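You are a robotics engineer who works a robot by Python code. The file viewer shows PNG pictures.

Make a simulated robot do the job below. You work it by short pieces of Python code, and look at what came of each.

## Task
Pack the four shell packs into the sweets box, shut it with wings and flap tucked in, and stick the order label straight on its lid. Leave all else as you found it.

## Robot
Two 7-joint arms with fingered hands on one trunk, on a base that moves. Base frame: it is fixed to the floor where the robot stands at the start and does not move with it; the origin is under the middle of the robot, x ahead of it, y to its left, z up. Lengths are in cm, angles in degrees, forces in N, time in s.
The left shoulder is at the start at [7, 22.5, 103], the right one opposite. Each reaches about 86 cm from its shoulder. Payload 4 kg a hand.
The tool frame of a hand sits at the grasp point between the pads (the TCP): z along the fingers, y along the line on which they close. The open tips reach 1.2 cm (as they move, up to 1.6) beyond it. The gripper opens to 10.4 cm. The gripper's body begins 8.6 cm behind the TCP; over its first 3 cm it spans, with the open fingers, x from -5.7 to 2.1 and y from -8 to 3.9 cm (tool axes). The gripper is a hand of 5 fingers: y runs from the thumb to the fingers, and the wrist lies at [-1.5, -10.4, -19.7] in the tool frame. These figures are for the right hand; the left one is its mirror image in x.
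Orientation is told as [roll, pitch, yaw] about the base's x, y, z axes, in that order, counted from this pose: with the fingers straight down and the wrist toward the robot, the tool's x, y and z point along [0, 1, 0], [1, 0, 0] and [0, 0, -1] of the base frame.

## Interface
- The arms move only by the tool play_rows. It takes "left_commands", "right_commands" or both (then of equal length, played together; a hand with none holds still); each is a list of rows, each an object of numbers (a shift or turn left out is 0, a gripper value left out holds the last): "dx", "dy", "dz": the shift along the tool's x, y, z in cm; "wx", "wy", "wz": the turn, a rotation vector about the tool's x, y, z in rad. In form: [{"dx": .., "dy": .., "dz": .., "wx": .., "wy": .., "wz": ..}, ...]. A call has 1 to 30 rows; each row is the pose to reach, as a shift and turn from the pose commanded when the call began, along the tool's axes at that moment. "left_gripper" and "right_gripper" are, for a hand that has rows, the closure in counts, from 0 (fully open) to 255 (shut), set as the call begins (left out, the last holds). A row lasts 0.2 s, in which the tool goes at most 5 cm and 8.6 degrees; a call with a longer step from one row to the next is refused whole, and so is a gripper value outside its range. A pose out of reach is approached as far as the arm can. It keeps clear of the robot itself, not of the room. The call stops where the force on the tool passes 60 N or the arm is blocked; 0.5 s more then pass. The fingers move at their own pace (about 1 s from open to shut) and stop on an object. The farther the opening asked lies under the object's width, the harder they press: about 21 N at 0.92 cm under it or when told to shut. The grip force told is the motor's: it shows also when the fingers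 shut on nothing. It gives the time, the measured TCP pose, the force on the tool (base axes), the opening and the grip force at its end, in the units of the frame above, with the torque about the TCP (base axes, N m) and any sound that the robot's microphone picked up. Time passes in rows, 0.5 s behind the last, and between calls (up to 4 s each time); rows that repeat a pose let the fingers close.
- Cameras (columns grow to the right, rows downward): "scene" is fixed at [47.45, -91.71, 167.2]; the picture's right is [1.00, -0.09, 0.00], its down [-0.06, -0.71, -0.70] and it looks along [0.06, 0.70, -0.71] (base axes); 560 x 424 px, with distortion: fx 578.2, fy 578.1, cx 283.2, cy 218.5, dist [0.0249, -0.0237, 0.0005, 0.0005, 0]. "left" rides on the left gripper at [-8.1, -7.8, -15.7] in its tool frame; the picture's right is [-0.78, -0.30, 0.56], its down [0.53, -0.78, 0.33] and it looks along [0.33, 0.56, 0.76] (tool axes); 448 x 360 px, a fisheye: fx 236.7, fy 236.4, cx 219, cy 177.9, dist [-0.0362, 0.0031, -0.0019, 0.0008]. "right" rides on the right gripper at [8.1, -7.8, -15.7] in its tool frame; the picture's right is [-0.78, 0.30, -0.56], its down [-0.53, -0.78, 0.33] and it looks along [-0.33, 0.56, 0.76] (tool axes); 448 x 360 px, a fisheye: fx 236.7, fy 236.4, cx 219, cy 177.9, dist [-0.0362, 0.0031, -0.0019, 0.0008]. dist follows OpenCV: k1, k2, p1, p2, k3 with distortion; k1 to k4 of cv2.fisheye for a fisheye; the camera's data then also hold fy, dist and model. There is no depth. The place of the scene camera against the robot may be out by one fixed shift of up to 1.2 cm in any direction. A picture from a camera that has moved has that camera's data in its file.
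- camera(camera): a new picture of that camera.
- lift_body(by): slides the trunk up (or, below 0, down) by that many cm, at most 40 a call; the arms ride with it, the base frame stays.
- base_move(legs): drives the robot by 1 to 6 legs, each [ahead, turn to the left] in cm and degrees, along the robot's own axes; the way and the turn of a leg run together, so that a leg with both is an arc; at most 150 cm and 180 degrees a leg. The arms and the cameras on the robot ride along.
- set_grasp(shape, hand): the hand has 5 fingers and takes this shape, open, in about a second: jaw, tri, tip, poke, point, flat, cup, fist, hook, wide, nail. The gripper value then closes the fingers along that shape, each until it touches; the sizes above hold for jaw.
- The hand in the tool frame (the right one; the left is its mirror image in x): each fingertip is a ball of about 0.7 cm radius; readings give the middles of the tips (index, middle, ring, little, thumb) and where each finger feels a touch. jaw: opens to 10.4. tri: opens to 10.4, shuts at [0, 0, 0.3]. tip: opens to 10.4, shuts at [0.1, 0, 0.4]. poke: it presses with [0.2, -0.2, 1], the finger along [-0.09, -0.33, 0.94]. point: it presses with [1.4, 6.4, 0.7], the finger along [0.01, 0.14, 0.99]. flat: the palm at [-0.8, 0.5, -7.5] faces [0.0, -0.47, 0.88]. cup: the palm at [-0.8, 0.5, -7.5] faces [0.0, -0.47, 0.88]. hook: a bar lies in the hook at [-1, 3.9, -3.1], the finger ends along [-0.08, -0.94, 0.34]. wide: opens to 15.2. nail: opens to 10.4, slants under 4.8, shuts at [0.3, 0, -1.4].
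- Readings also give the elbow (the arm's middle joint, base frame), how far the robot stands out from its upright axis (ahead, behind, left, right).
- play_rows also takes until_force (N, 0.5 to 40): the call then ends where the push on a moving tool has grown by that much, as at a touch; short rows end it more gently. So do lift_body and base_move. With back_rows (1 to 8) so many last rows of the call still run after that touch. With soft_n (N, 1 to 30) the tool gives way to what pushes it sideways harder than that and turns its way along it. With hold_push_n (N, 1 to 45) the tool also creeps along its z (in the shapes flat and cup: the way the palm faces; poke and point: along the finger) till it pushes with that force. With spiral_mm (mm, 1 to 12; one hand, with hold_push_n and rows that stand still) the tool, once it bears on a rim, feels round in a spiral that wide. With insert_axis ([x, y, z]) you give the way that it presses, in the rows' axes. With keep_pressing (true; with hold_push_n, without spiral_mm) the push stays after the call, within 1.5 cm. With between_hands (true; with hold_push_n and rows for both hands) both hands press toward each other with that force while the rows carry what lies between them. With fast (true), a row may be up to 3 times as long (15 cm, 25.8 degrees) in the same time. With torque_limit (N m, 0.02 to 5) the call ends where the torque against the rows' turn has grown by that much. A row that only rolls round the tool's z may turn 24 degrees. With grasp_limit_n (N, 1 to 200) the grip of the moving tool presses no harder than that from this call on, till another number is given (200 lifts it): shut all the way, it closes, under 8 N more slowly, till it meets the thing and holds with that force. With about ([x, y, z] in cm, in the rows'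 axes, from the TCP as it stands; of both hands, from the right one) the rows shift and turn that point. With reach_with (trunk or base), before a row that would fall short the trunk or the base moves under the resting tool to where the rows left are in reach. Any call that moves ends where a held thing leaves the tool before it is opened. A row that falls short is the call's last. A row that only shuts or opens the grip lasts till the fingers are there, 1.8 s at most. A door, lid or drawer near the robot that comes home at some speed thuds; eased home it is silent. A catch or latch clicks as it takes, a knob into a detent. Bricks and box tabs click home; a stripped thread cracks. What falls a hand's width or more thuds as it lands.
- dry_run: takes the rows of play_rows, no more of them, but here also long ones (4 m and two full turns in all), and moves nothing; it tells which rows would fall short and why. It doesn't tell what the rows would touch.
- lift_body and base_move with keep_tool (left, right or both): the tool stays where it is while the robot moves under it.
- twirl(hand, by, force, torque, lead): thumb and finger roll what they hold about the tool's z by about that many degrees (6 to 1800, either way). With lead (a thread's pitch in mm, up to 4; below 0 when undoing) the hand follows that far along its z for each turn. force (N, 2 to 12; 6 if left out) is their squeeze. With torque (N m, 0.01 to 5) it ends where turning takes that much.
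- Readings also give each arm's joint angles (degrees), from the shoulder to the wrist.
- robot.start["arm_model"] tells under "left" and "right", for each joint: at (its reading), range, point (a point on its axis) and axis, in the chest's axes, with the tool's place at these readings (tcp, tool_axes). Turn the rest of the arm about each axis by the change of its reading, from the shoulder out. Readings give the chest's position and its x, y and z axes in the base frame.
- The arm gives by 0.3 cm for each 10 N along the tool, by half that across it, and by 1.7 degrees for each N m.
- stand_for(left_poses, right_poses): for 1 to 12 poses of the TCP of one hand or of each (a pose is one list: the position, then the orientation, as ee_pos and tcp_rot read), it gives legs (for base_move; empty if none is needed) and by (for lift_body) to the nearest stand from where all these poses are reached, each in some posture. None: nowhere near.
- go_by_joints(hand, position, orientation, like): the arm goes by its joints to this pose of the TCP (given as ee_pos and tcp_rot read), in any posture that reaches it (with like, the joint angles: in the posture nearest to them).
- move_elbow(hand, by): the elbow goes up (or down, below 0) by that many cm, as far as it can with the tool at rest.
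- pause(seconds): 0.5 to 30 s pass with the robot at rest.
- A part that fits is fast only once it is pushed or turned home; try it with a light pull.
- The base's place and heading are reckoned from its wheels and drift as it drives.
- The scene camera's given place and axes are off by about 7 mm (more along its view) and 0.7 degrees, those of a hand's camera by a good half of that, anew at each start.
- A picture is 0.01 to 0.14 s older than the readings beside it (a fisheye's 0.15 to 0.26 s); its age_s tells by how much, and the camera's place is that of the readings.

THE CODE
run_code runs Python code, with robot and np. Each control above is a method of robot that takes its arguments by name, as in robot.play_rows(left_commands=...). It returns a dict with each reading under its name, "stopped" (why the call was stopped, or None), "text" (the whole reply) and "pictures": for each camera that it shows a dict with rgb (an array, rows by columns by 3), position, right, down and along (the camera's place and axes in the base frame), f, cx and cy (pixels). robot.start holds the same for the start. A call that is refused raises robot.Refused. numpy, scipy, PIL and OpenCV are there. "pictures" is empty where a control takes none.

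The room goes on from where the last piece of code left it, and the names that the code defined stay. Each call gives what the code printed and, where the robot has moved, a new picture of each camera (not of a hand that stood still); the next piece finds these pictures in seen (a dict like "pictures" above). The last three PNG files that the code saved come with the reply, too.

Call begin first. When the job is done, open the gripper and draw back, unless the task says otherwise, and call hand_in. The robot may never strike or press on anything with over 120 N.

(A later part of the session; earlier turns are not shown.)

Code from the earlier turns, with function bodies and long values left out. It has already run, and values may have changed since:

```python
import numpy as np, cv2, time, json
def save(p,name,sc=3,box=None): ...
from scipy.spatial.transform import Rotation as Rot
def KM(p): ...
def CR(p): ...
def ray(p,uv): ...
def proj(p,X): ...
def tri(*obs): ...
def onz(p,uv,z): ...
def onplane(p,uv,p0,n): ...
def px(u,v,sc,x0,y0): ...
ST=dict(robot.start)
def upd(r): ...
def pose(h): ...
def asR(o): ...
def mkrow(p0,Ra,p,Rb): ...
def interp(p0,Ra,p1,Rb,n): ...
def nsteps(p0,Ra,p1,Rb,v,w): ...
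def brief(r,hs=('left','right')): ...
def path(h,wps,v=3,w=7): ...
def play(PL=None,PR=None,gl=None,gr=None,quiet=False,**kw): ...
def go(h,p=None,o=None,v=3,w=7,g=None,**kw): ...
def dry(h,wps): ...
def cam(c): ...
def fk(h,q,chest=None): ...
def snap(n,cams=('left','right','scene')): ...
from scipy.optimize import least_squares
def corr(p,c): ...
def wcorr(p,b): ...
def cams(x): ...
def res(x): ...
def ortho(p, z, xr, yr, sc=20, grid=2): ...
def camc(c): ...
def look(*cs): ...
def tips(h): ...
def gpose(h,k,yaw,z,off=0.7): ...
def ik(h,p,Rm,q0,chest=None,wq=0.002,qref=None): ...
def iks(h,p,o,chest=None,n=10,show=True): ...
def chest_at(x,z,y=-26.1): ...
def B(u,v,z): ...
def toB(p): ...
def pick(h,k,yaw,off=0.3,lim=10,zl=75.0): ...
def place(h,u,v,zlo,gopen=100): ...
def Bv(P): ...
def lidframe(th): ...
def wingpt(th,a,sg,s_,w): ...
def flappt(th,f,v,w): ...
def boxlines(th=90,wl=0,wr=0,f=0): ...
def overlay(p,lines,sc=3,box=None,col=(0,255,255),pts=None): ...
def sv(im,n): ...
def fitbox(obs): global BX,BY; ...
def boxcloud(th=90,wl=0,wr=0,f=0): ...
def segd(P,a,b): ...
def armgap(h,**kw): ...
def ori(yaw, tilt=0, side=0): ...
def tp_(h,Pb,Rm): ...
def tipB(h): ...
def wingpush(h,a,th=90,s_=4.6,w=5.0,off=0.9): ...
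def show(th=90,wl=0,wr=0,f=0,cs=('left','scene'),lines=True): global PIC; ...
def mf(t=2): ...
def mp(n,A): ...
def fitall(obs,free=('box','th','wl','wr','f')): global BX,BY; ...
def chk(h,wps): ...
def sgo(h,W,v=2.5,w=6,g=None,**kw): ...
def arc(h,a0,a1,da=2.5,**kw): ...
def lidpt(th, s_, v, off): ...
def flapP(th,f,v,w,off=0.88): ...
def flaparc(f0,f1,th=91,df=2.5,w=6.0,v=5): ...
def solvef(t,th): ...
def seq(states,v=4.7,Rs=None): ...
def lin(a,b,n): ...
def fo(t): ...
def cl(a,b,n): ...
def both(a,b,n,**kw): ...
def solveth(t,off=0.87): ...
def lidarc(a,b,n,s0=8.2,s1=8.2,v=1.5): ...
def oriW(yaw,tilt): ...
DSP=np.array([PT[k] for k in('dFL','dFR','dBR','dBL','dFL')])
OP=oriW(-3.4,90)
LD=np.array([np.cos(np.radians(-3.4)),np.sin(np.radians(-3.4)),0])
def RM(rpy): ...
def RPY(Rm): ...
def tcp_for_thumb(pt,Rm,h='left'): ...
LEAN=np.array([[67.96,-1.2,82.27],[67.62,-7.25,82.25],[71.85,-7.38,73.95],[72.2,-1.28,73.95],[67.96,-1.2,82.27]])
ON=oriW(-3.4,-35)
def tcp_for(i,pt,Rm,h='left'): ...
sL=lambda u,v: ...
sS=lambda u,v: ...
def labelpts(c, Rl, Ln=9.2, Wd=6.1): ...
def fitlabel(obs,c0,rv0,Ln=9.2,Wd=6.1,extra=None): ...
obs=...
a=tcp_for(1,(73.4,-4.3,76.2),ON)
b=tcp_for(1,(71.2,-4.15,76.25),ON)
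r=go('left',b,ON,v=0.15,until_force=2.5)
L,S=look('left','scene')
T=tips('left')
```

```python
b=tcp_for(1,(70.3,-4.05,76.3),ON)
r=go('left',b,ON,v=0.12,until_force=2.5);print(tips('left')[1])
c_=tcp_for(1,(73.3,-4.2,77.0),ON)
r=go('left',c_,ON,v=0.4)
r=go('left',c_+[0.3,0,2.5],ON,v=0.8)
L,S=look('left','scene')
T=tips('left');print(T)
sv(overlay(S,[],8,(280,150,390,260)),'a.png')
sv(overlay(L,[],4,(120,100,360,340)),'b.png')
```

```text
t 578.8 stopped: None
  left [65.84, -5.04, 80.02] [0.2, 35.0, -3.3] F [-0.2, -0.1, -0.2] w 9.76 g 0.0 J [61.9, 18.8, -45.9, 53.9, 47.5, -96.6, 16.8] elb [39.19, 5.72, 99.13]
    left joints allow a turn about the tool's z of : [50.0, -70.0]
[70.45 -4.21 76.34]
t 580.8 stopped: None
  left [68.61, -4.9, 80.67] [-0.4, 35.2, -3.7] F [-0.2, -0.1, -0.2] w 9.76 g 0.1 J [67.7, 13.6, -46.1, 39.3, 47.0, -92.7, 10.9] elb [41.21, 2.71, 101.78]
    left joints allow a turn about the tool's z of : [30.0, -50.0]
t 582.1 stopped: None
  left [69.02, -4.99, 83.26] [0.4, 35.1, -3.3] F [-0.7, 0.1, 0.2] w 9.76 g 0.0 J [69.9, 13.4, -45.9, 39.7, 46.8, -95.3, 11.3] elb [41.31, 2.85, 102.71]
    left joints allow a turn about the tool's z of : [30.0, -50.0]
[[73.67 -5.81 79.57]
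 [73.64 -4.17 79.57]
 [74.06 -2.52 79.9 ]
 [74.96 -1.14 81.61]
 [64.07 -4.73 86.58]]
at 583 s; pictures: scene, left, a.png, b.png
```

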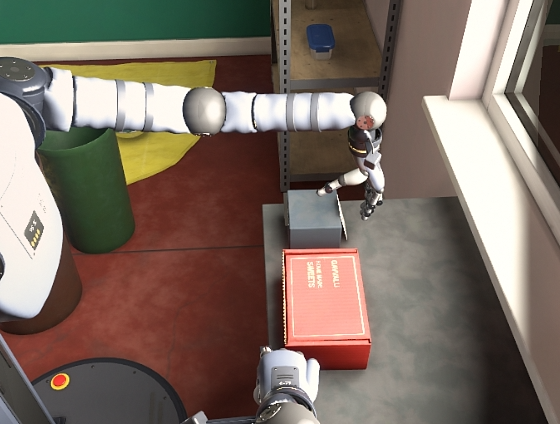

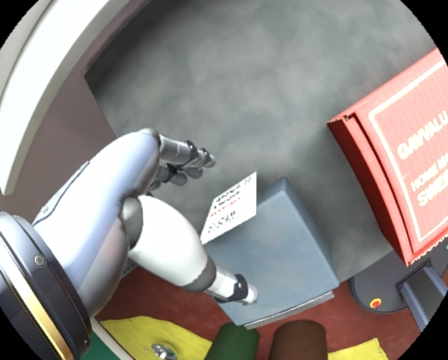

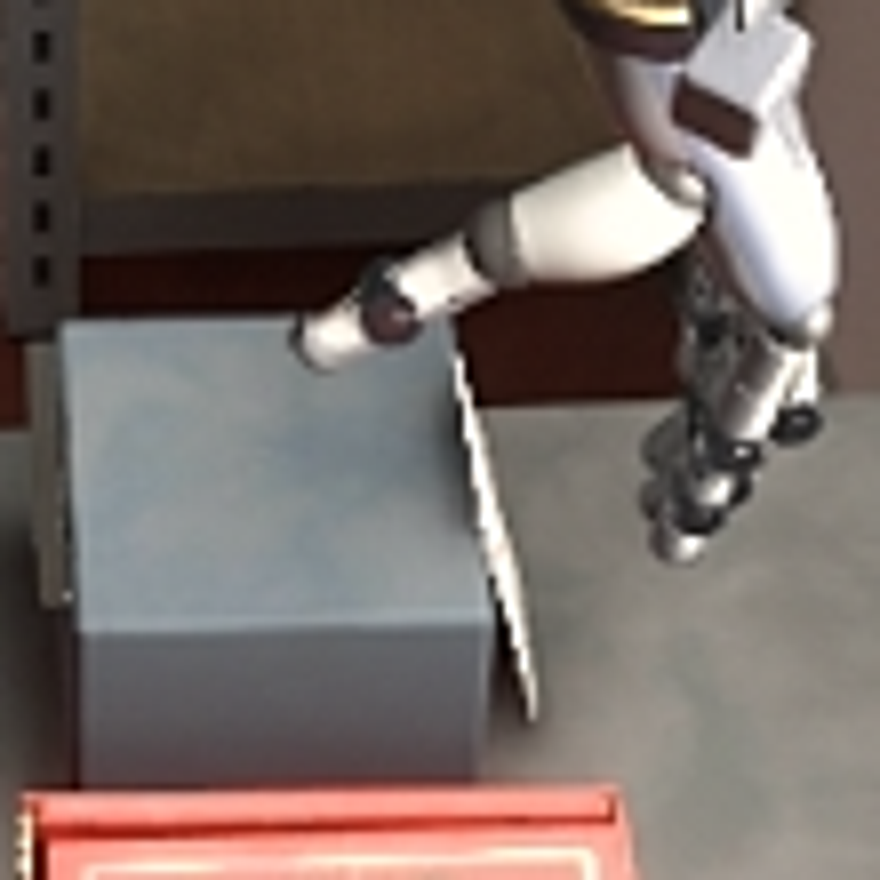

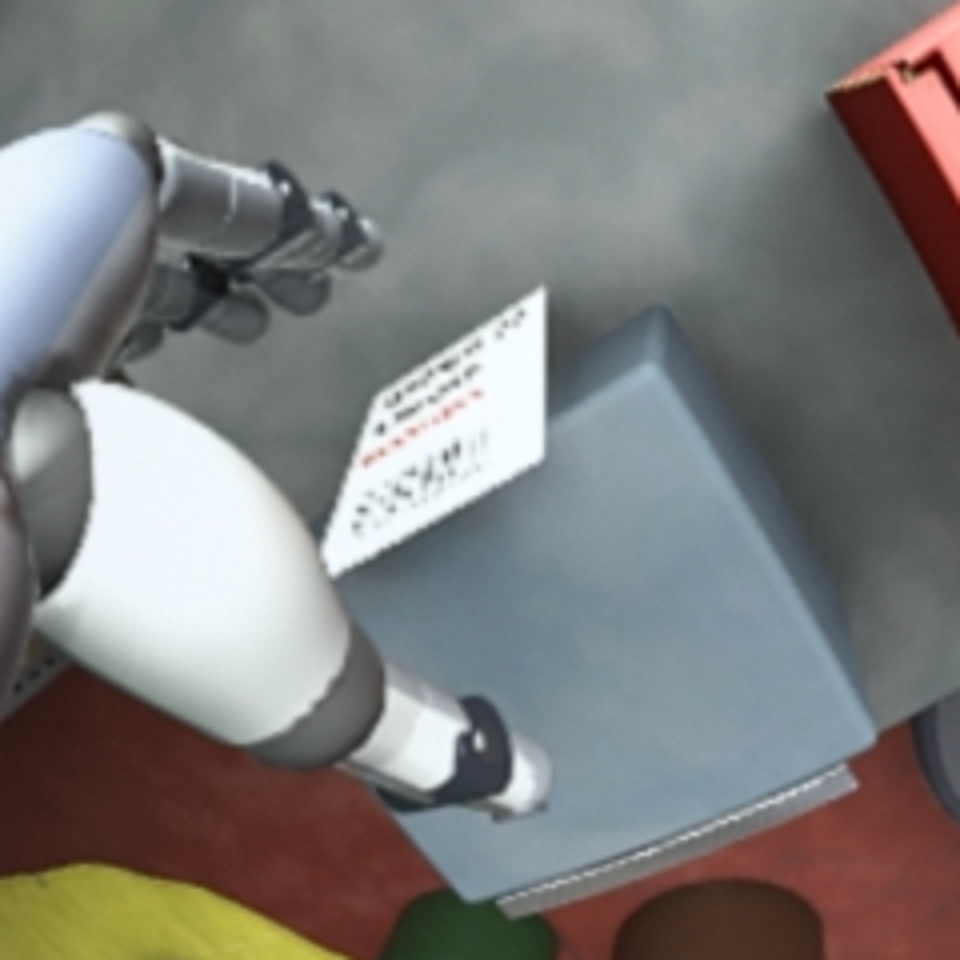

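```python
sS=lambda u,v:px(u,v,8,280,150)
obs=[(L,0,sL(327,579)),(L,1,sL(545,458)),(L,2,sL(547,285)),(L,3,sL(373,399)),(S,0,sS(455,350)),(S,2,sS(537,723))]
xl,XL=fitlabel(obs,(69,-4.2,78),(0,76,-3.4),extra=lambda X,x:[5*(X[2,2]-74),5*(X[3,2]-74)])
pa,Ra=pose('left')
r=sgo('left',[(pa+[0,0,6.5],Ra),(np.array([68.6,-4.4,90.5]),oriW(-3.4,5))],v=1.5,w=4)
r=upd(robot.set_grasp(shape='tri',hand='left'))
r=upd(robot.play_rows(left_commands=[{'dx':0}]*7,left_gripper=190));print(ST['left_fingertips'],ST['left_width'])
```

```text
label c [69.14 -4.49 78.29] rpy [ 3.2 75.3  0. ] res [-3.1  2.8  1.7 -0.9 -0.5  0.2  1.  -0.3  0.5  0.8  1.3  2.4 -1.  -0.6]
[[68.13 -1.44 82.78]
 [67.81 -7.53 82.7 ]
 [70.14 -7.53 73.8 ]
 [70.46 -1.44 73.88]]
t 588.5 stopped: None
  left [68.5, -4.36, 90.4] [0.0, -5.1, -3.5] F [0.4, 0.5, 0.5] w 9.76 g 0.0 J [51.5, 34.7, -38.8, 95.6, 35.6, -80.1, 31.4] elb [33.04, 13.94, 96.5]
    left joints allow a turn about the tool's z of : [120.0, -140.0]
[[-0.91, 2.08, 0.44], [0.87, 2.01, 0.39], [2.44, -0.69, -5.52], [3.65, -0.83, -6.2], [0.0, -2.21, 0.29]] 2.53
at 592 s; pictures: scene, left
```

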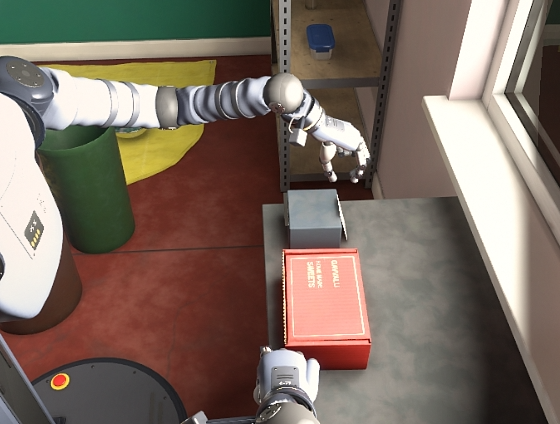

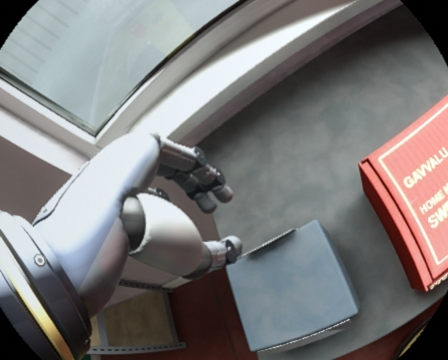

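```python
OV=oriW(-3.3,4)
r=sgo('left',[(np.array([68.2,-4.45,85.0]),OV)],v=1.2)
r=go('left',np.array([68.2,-4.45,85.0]),OV)
L0,=look('left')
r=go('left',np.array([68.2,-4.45,83.2]),OV,v=0.2,until_force=1.8)
mf(0.5)
L,S=look('left','scene')
T=tips('left');print(T)
LEAN=np.vstack([XL,XL[:1]])
sv(overlay(S,[],8,(280,150,390,260),pts=T[[0,1,4]]),'a.png')
sv(overlay(L,[LEAN],6,(170,150,320,290),pts=T[[0,1,4]]),'b.png')
sv(overlay(L0,[LEAN],6,(170,150,320,290)),'c.png')
```

```text
t 593.6 stopped: None
  left [68.22, -4.43, 85.05] [0.0, -4.4, -3.6] F [0.0, -0.2, 0.0] w 2.53 g 0.0 J [46.8, 35.2, -41.2, 94.4, 33.1, -74.3, 32.9] elb [31.8, 14.17, 95.01]
    left joints allow a turn about the tool's z of : [120.0, -140.0]
t 594.0 stopped: None
  left [68.26, -4.4, 85.02] [0.0, -3.9, -2.9] F [-0.4, -0.9, -0.3] w 2.53 g 0.0 J [47.1, 34.9, -41.2, 94.0, 33.0, -74.9, 33.1] elb [31.7, 13.87, 94.77]
    left joints allow a turn about the tool's z of : [120.0, -70.0]
t 596.8 stopped: None
  left [68.16, -4.54, 83.09] [0.0, -3.8, -3.4] F [1.2, 0.2, 0.1] w 2.53 g 0.0 J [45.5, 34.7, -41.7, 92.9, 32.2, -72.4, 32.7] elb [31.34, 13.87, 94.27]
    left joints allow a turn about the tool's z of : [120.0, -80.0]
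meanF L [-0.12, 0.02, 0.12] R [0.21, 0.24, -0.27] touch None None
[[70.2  -5.57 82.81]
 [70.23 -3.79 82.86]
 [67.23 -2.03 88.57]
 [67.12 -0.81 89.23]
 [65.97 -4.41 82.67]]
at 598 s; pictures: scene, left, a.png, b.png, c.png
```

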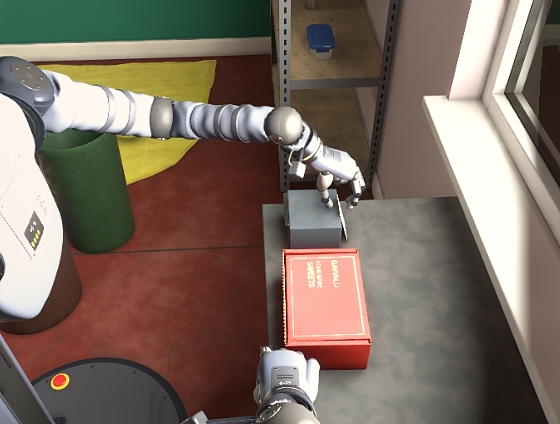

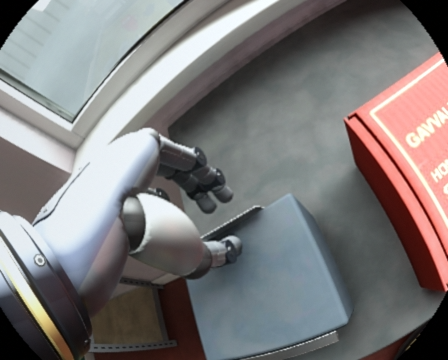

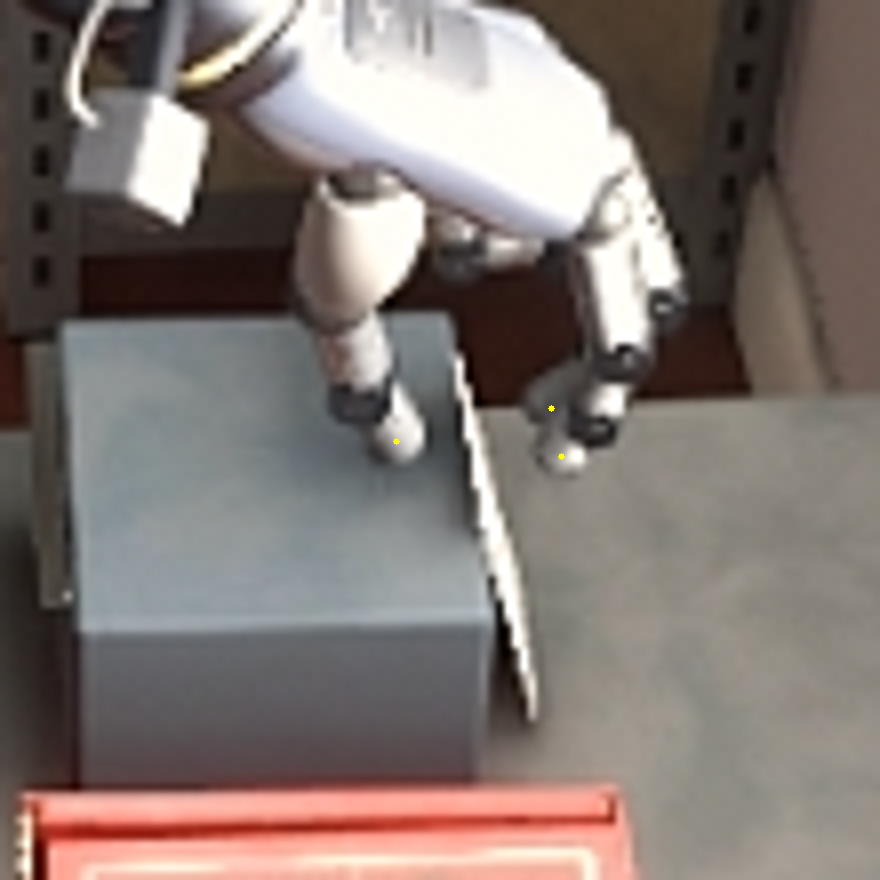

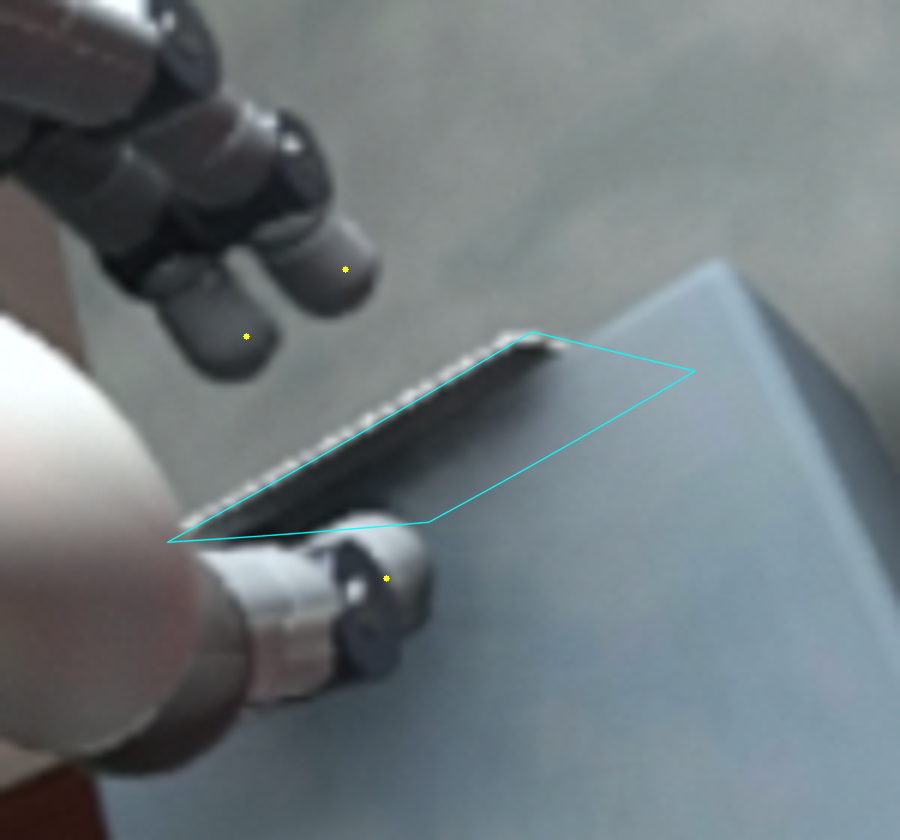

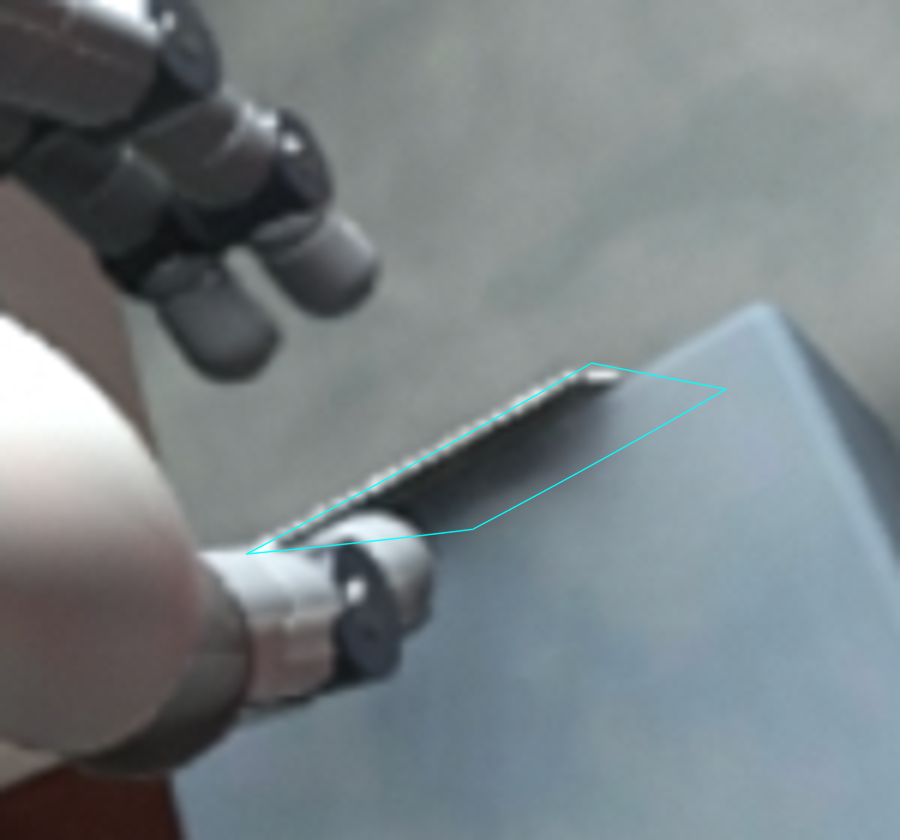

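```python
def rel(h,d,n,g=None,hold=0,**kw):
    p_,Rm_=pose(h);dd=Rm_.T@np.array(d,float)
    rows=[dict(dx=float(dd[0]*t),dy=float(dd[1]*t),dz=float(dd[2]*t)) for t in list(np.arange(1,n+1)/n)+[1]*hold]
    a_={h+'_commands':rows};
    if g is not None:a_[h+'_gripper']=g
    r_=upd(robot.play_rows(**a_,**kw));brief(r_,[h]);return r_
r=rel('left',(0,0.2,0.03),4,g=222)
print(tips('left')[[0,1,4]])
r=rel('left',LD*1.7+[0,0,0.05],14,until_force=2)
mf(0.5)
L,S=look('left','scene')
T=tips('left');print(T[[0,1,4]])
sv(overlay(S,[],8,(280,150,390,260),pts=T[[0,1,4]]),'a.png')
sv(overlay(L,[],6,(170,150,320,290),pts=T[[0,1,4]]),'b.png')
```

```text
t 599.1 stopped: None
  left [68.23, -4.35, 83.2] [-0.1, -3.9, -3.4] F [0.3, 0.5, -0.5] w 1.36 g 0.0 J [45.4, 34.9, -41.5, 93.0, 32.4, -72.3, 32.6] elb [31.22, 14.34, 93.98]
    left joints allow a turn about the tool's z of : [120.0, -80.0]
[[69.65 -5.34 82.81]
 [69.71 -3.49 83.01]
 [66.76 -4.22 82.85]]
t 602.3 stopped: None
  left [69.86, -4.49, 83.21] [-0.1, -3.9, -3.4] F [0.6, 0.1, 0.2] w 1.36 g 0.0 J [47.3, 32.9, -41.8, 88.5, 32.5, -71.1, 30.8] elb [32.33, 13.08, 94.25]
    left joints allow a turn about the tool's z of : [100.0, -120.0]
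meanF L [-0.35, 0.34, 0.04] R [-0.37, 0.17, 0.08] touch None None
[[71.28 -5.5  82.82]
 [71.34 -3.65 83.02]
 [68.39 -4.38 82.86]]
at 603 s; pictures: scene, left, a.png, b.png
```

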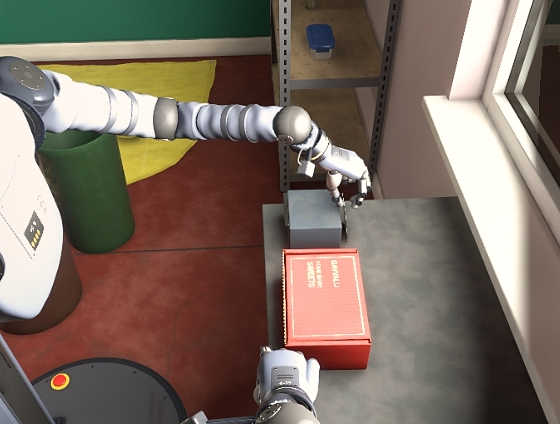

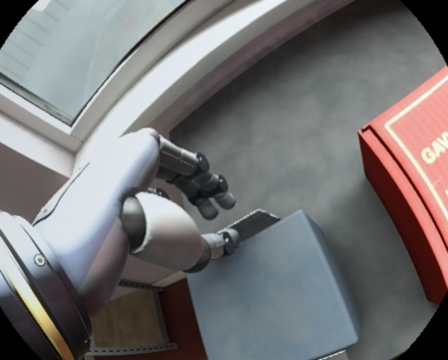

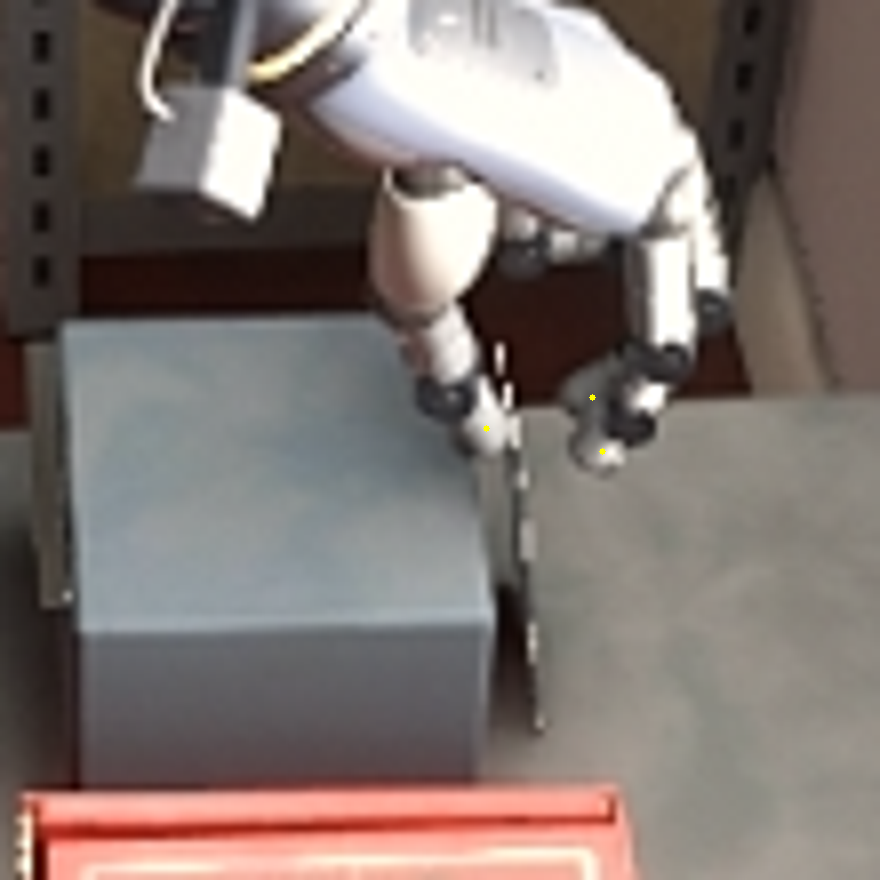

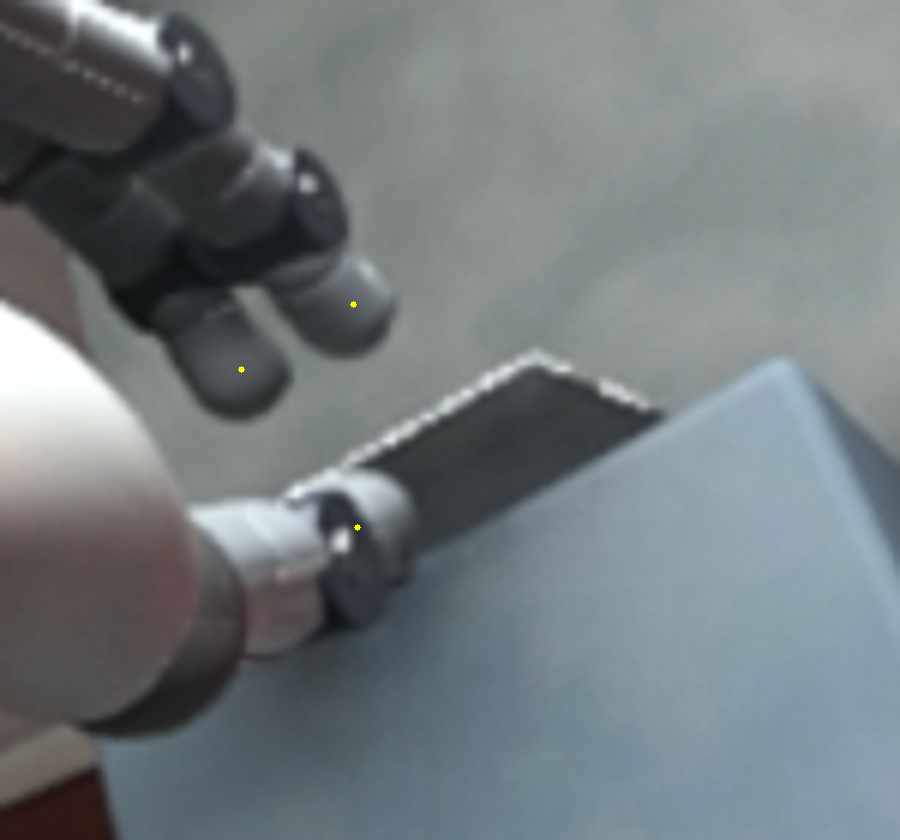

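```python
r=rel('left',(0,0.1,0),4,g=236)
print(tips('left')[[0,1,4]])
r=rel('left',LD*0.55,6,until_force=2)
r=rel('left',[0.05,0,-0.95],10,until_force=1.6)
mf(0.5)
L,S=look('left','scene')
T=tips('left');print(T[[0,1,4]])
sv(overlay(S,[],8,(280,150,390,260),pts=T[[0,1,4]]),'a.png')
sv(overlay(L,[],6,(170,150,320,290),pts=T[[0,1,4]]),'b.png')
```

```text
t 605.2 stopped: None
  left [69.86, -4.37, 83.22] [-0.1, -3.9, -3.4] F [1.1, -0.4, 0.0] w 0.59 g 2.4 J [47.3, 33.0, -41.8, 88.5, 32.6, -71.1, 30.7] elb [32.33, 13.08, 94.25]
    left_touch : [None, None, None, None, [-0.08, 0.21, 0.19]]
    left joints allow a turn about the tool's z of : [100.0, -120.0]
[[70.68 -5.3  82.93]
 [70.94 -3.48 83.01]
 [69.4  -4.31 83.1 ]]
t 606.1 stopped: stopped in row 3 (left hand): the held thing left the tool; the commanded pose is now the measured one
  left [69.91, -4.44, 83.05] [-0.1, -3.9, -3.4] F [-0.1, 0.1, -0.4] w 0.89 g 0.1 J [47.3, 33.0, -41.8, 88.4, 32.6, -71.0, 30.6] elb [32.33, 13.08, 94.25]
    left joints allow a turn about the tool's z of : [100.0, -130.0]
    stopped in row 3 (left hand) : the held thing left the tool; the commanded pose is now the measured one
t 608.4 stopped: stopped in row 9 (left hand): the force on the tool changed by as much as was asked; the commanded pose now lies on the row's line, as far along as the tool got
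  left [69.82, -4.35, 82.59] [-0.1, -3.9, -3.4] F [0.1, -0.6, -0.2] w 0.9 g 0.1 J [46.8, 32.9, -41.9, 88.0, 32.2, -70.3, 30.6] elb [32.0, 13.04, 94.24]
    left joints allow a turn about the tool's z of : [100.0, -120.0]
    stopped in row 9 (left hand) : the force on the tool changed by as much as was asked; the commanded pose now lies on the row's line, as far along as the tool got
meanF L [0.27, 0.24, 0.5] R [0.51, 0.36, 0.28] touch None None
[[70.93 -5.17 82.3 ]
 [70.91 -3.45 82.4 ]
 [68.7  -4.21 82.22]]
at 609 s; pictures: scene, left, a.png, b.png
```

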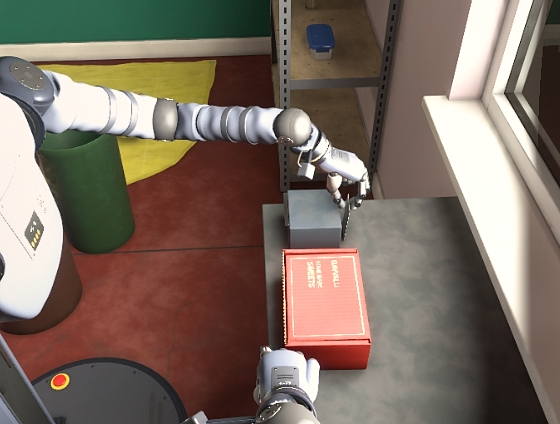

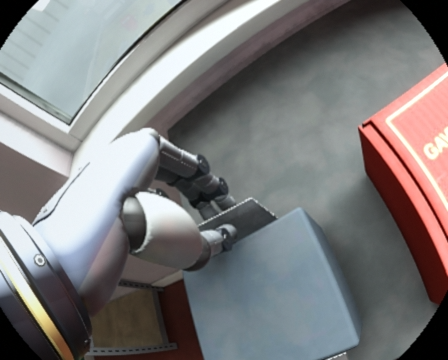

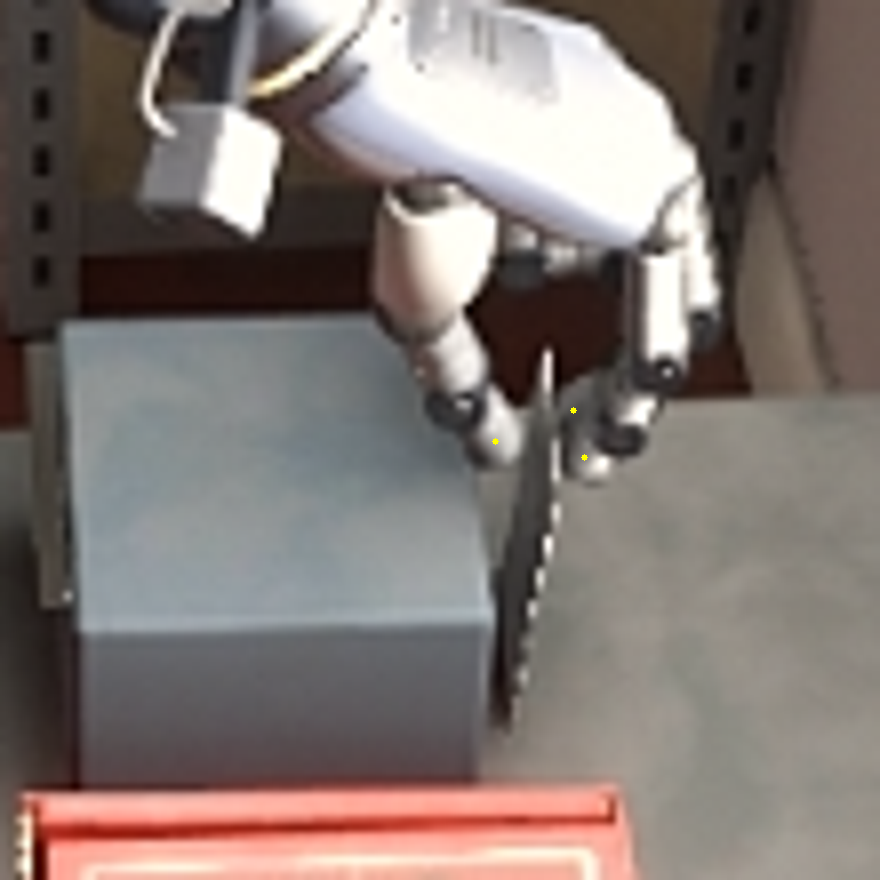

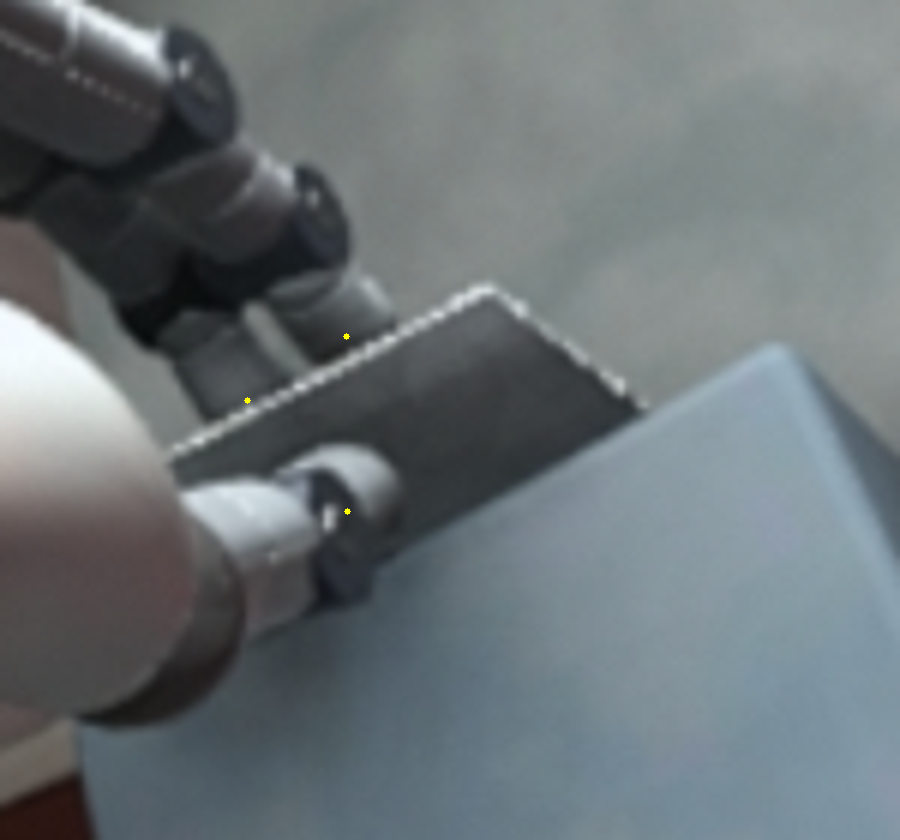

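```python
pa,Ra=pose('left')
OV2=oriW(-3.3,-5)
r=go('left',pa+LD*0.4+[0,0,0.05],OV2,v=0.1,w=1.5,until_force=2.5)
r=rel('left',[0.05,0,-0.6],8,until_force=1.8)
mf(0.5)
L,S=look('left','scene')
T=tips('left');print(T[[0,1,4]])
sv(overlay(S,[],8,(280,150,390,260),pts=T[[0,1,4]]),'a.png')
sv(overlay(L,[],6,(170,150,320,290),pts=T[[0,1,4]]),'b.png')
```

```text
t 611.0 stopped: None
  left [70.44, -4.32, 82.64] [0.2, 4.7, -3.4] F [-0.3, 0.2, -0.4] w 0.97 g 0.0 J [52.5, 29.3, -42.7, 79.4, 37.8, -77.1, 26.0] elb [34.48, 11.37, 95.87]
    left joints allow a turn about the tool's z of : [80.0, -100.0]
t 612.9 stopped: None
  left [70.38, -4.3, 81.99] [0.2, 4.7, -3.4] F [0.5, -0.1, -0.3] w 0.97 g 0.1 J [51.9, 29.2, -42.8, 79.1, 37.5, -76.3, 26.0] elb [34.65, 11.25, 95.36]
    left joints allow a turn about the tool's z of : [80.0, -100.0]
meanF L [-0.24, 0.21, -0.03] R [0.17, -0.32, -0.04] touch None None
[[71.42 -5.13 81.52]
 [71.42 -3.42 81.64]
 [69.2  -4.18 81.79]]
at 614 s; pictures: scene, left, a.png, b.png
```

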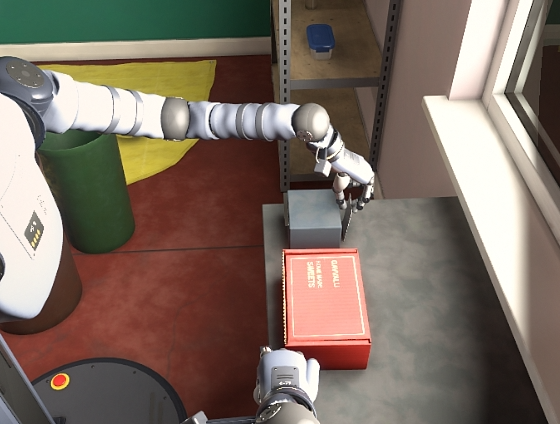

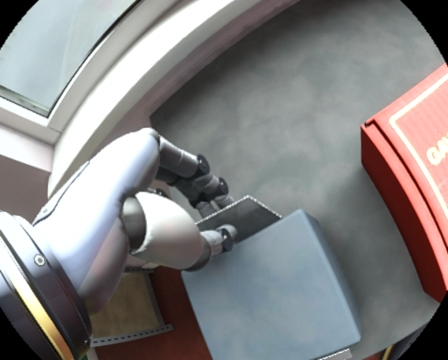

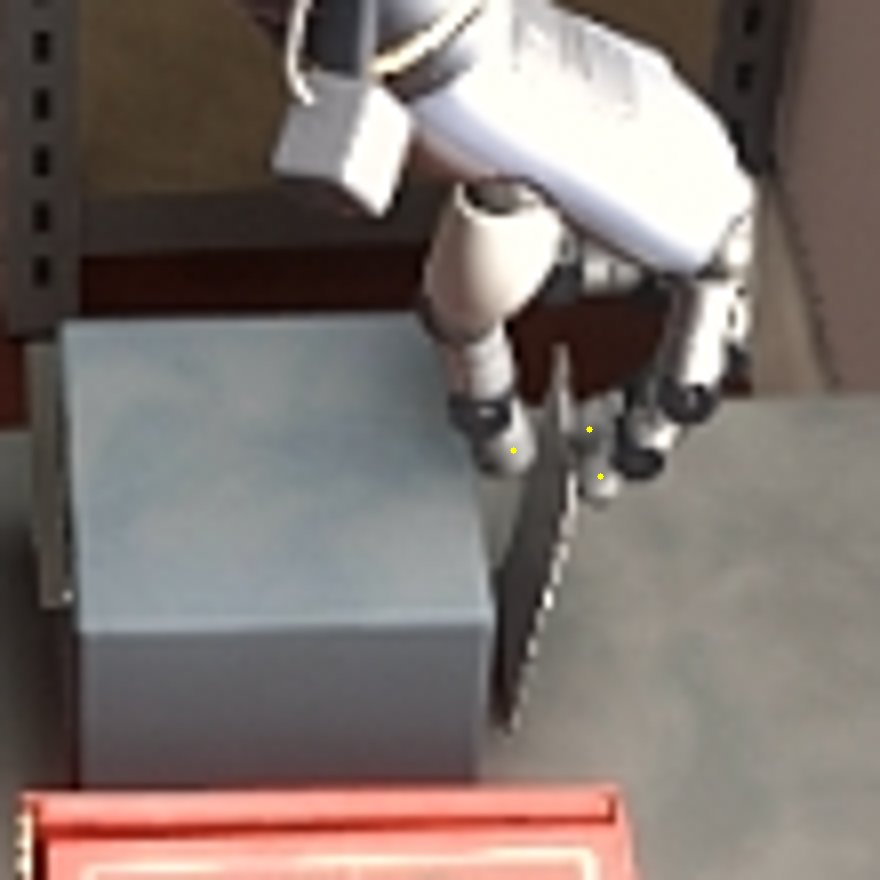

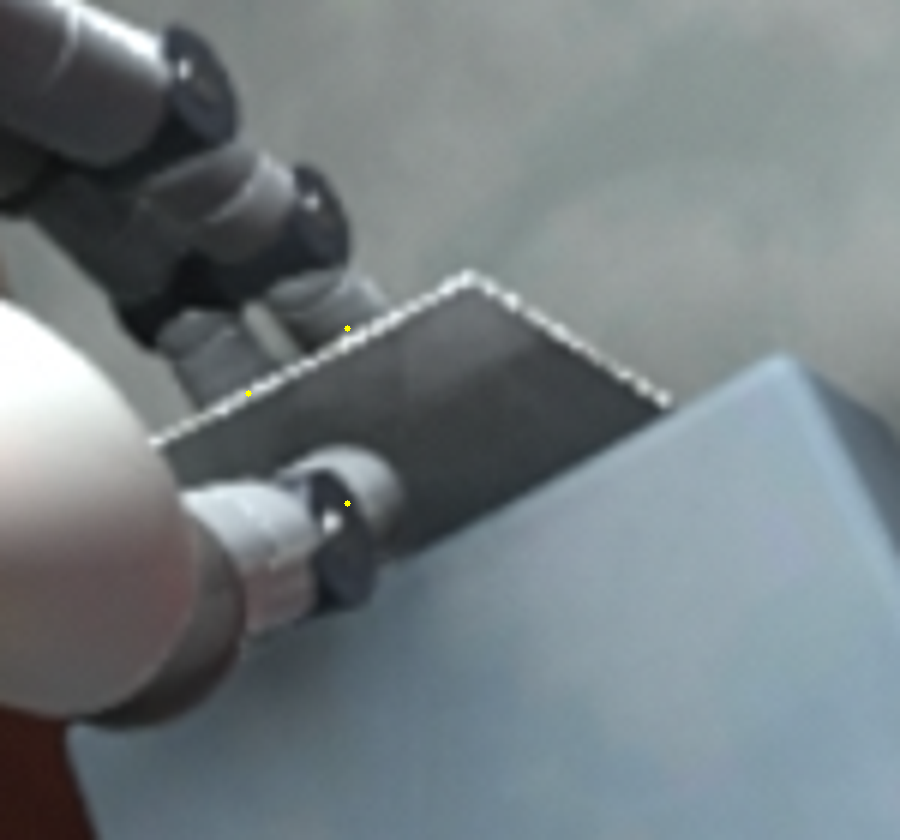

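```python
r=rel('left',(0,0,0),6,g=255,grasp_limit_n=8)
print(tips('left')[[0,1,4]])
r=rel('left',(0.3,0,1.5),8,until_force=3)
mf(0.5)
L,S=look('left','scene')
T=tips('left');print(T[[0,1,4]])
sv(overlay(S,[],8,(280,150,390,260),pts=T[[0,1,4]]),'a.png')
sv(overlay(L,[],6,(170,150,320,290),pts=T[[0,1,4]]),'b.png')
```

```text
t 615.7 stopped: None
  left [70.38, -4.31, 81.99] [0.2, 4.7, -3.4] F [0.6, 0.9, -1.0] w 0.02 g 8.6 J [51.9, 29.2, -42.8, 79.1, 37.5, -76.3, 26.0] elb [34.78, 11.14, 95.5]
    left_mean force : [0.05, -0.03, 0.24]
    left_touch : [[-0.97, -0.01, 0.25], [0.88, -0.02, 0.31], None, None, [-0.01, -0.13, 0.28]]
    right_mean force : [0.03, -0.09, -0.11]
    left joints allow a turn about the tool's z of : [80.0, -100.0]
[[70.76 -5.19 81.56]
 [70.93 -3.46 81.63]
 [69.78 -4.19 81.83]]
t 617.8 stopped: None
  left [70.6, -4.44, 83.55] [0.2, 4.7, -3.4] F [0.7, 0.2, -0.1] w 0.02 g 8.5 J [53.6, 28.8, -42.5, 78.9, 38.0, -77.9, 25.6] elb [35.21, 10.95, 96.37]
    left_touch : [[-0.97, -0.04, 0.36], [0.97, -0.02, 0.31], None, None, [-0.02, -0.07, 0.28]]
    left joints allow a turn about the tool's z of : [80.0, -100.0]
meanF L [-0.35, -0.34, -0.3] R [0.1, -0.19, -0.22] touch [[-0.97, -0.04, 0.36], [0.94, -0.03, 0.25], None, None, [-0.06, -0.05, 0.32]] None
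[[70.97 -5.33 83.14]
 [71.14 -3.6  83.21]
 [69.99 -4.33 83.41]]
at 619 s; pictures: scene, left, a.png, b.png
```

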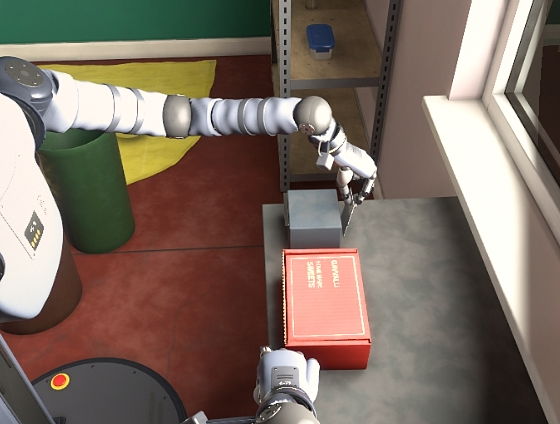

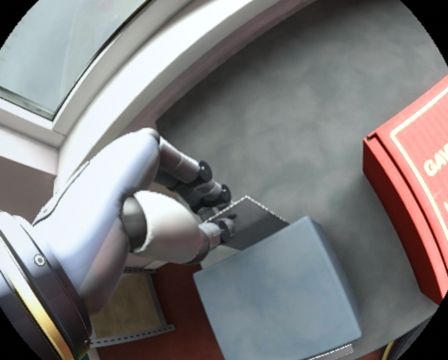

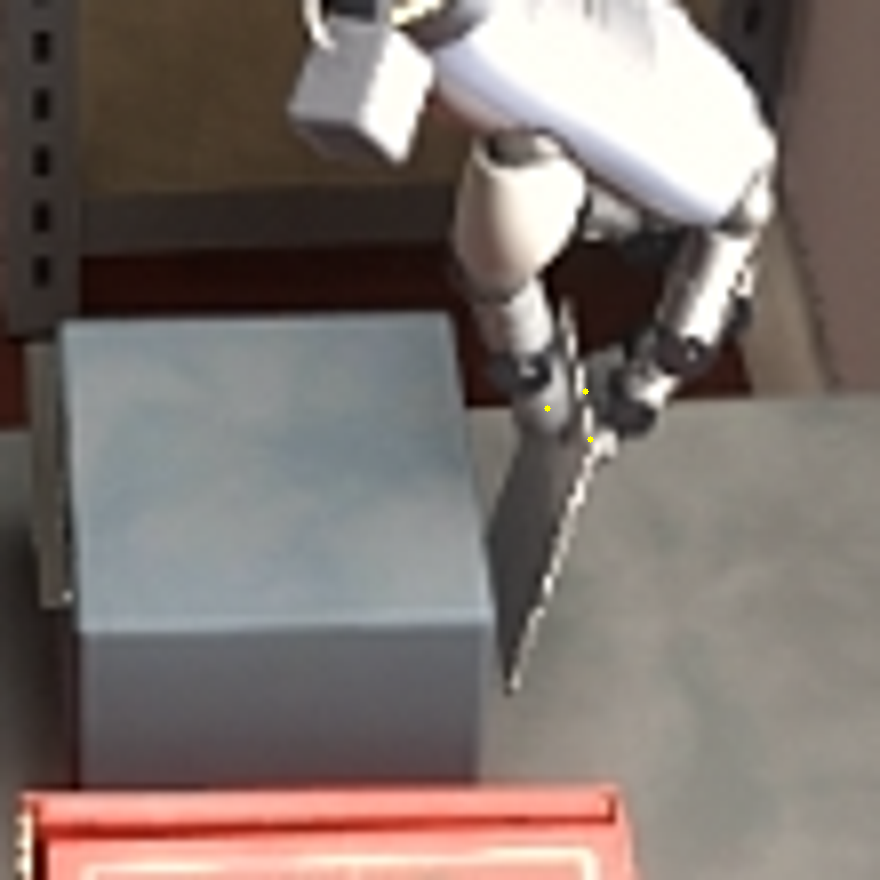

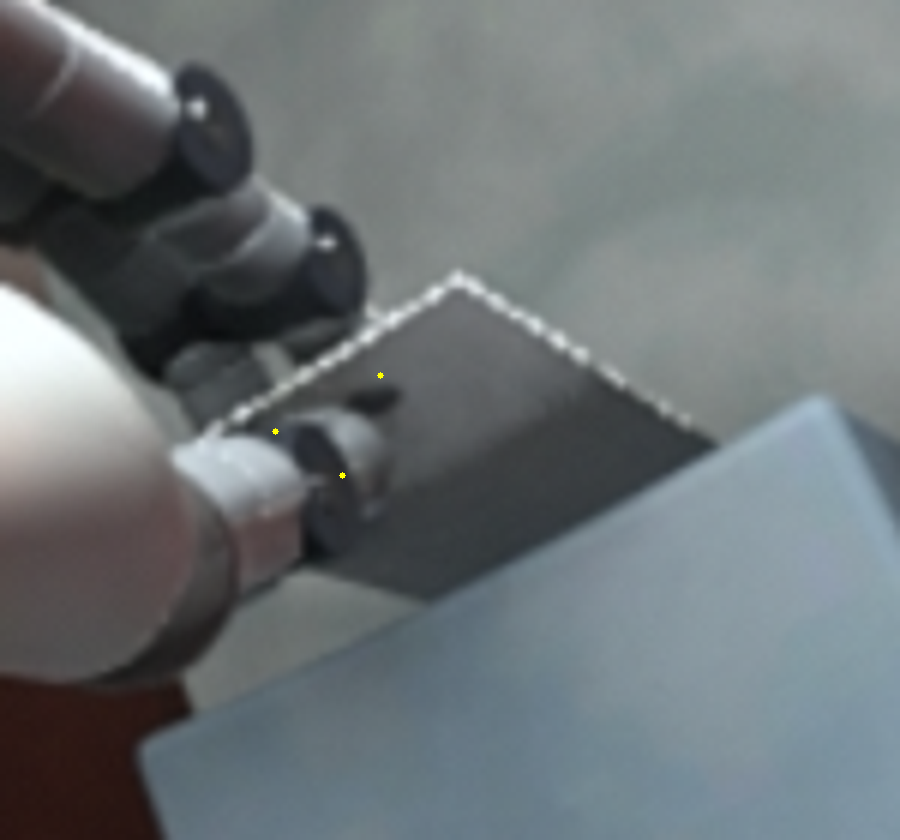

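```python
r=sgo('left',[(np.array([71.2,-4.4,88.]),oriW(-3.4,5)),(np.array([68,-4.2,92.]),oriW(-3.4,25))],v=1.2,w=3)
print(ST['left_touch'])
W=[(np.array([62,-3.9,90.]),oriW(-3.4,60)),(np.array([57,-3.5,87.]),oriW(-3.4,90))]
print(chk('left',W))
r=upd(robot.move_elbow(hand='left',by=-10));brief(r,['left'])
print(chk('left',W))
```

```text
t 621.4 stopped: None
  left [68.18, -4.25, 92.08] [-0.4, -24.5, -3.3] F [0.5, 0.1, 0.4] w 0.02 g 8.6 J [40.6, 40.7, -36.4, 108.8, 20.8, -64.7, 40.5] elb [28.49, 16.65, 94.28]
    left_touch : [[-0.88, 0.08, 0.27], [0.9, 0.01, 0.21], None, None, [0.04, -0.1, 0.36]]
    left joints allow a turn about the tool's z of : [210.0, -110.0]
[[-0.88, 0.08, 0.27], [0.9, 0.01, 0.21], None, None, [0.04, -0.1, 0.36]]
True
t 623.0 stopped: None
  left [68.14, -4.16, 91.91] [-0.2, -24.8, -2.9] F [0.4, 0.7, 0.8] w 0.02 g 7.8 J [27.8, 6.7, -2.2, 108.9, 8.2, -74.4, 1.5] elb [27.69, -0.22, 84.62]
    left_touch : [[-0.91, -0.01, 0.34], [0.87, -0.06, 0.35], None, None, [0.06, -0.1, 0.23]]
True
at 623 s; pictures: scene, left
```

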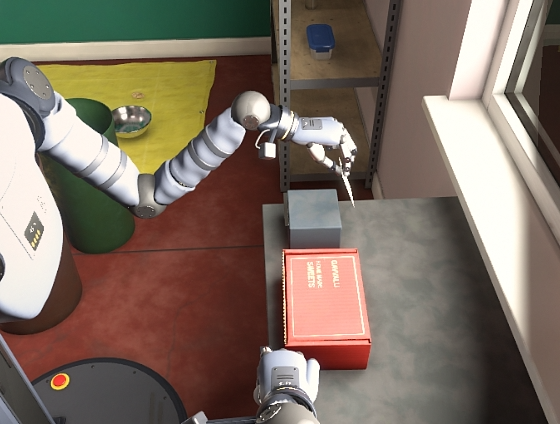

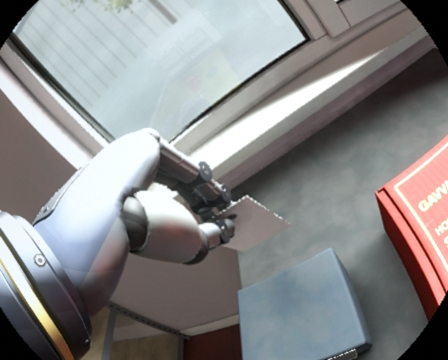

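```python
r=sgo('left',[(np.array([62,-3.9,90.]),oriW(-3.4,60)),(np.array([56,-3.3,86.5]),oriW(-3.4,90))],v=1.2,w=3)
ch0=(np.array(ST['chest position']),np.array(ST['chest axes']).T)
for dx in (0,8,12):
    print('dx',dx);ch=(ch0[0]+[dx,0,0],ch0[1])
    iks('right',(59.5,-3.5,83.6),oriW(86.6,0),chest=ch,n=2)
    iks('right',(62,-31.7,83),oriW(85.8,0),chest=ch,n=2)
    q,e,m=ik('left',np.array([55,-3.2,83.5]),OP,np.array(ST['left_joint angles']),chest=ch);print('  L',q.round(),round(e,2),round(m))
L,R,S=look('left','right','scene')
sv(overlay(S,[],8,(240,150,370,260)),'a.png')
sv(overlay(L,[],6,(170,150,320,290)),'b.png')
sv(overlay(R,[],6,(150,10,300,140)),'c.png')
```

```text
t 628.1 stopped: None
  left [55.89, -3.24, 86.58] [-130.5, -89.9, 126.9] F [0.4, 0.1, -0.4] w 0.04 g 7.6 J [-12.3, 9.4, -3.2, 98.6, 8.5, 41.3, 0.2] elb [5.65, 1.29, 80.42]
    left_touch : [[-0.89, 0.0, 0.31], [0.79, -0.09, 0.21], None, None, [0.09, -0.09, 0.33]]
    left joints allow a turn about the tool's z of : [110.0, -40.0]
dx 0
   [ 75. -13. -80.  44.  92. -57. -36.] margin 10 elbow [ 42. -39. 105.]
   [  89.  -15. -112.   44.  -50.   44.  138.] margin 8 elbow [ 43. -38. 111.]
   [ 64.  27. -64.  77.  90. -70. -46.] margin 45 elbow [ 39. -62. 100.]
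   [ 105.   21. -135.   77.  -19.   36.  106.] margin 12 elbow [ 42. -59. 119.]
  L [-12.  14.  -9.  94.  18.  48.  -7.] 0.0 37
dx 8
   [ 72.  -5. -83.  70.  79. -56. -14.] margin 18 elbow [ 51. -43. 103.]
   [ 103.  -14. -128.   70.  -37.   24.  148.] margin 9 elbow [ 50. -39. 119.]
   [ 57.  35. -62.  98.  84. -68. -33.] margin 46 elbow [ 44. -66.  98.]
   [ 112.   26. -140.   98.  -25.   23.  113.] margin 7 elbow [ 48. -62. 122.]
  L [-25.  20. -12. 103.  25.  54. -14.] 0.0 41
dx 12
   [ 71.  -4. -84.  80.  73. -57.  -5.] margin 19 elbow [ 54. -44. 102.]
   [ 110.  -17. -132.   80.  -31.   15.  149.] margin 6 elbow [ 53. -38. 122.]
   [ 53.  38. -60. 108.  80. -69. -27.] margin 36 elbow [ 46. -68.  97.]
   [ 114.   28. -141.  108.  -34.   17.  122.] margin 6 elbow [ 52. -63. 123.]
  L [-31.  26. -16. 106.  30.  60. -20.] 0.0 35
at 629 s; pictures: scene, left, a.png, b.png, c.png
```

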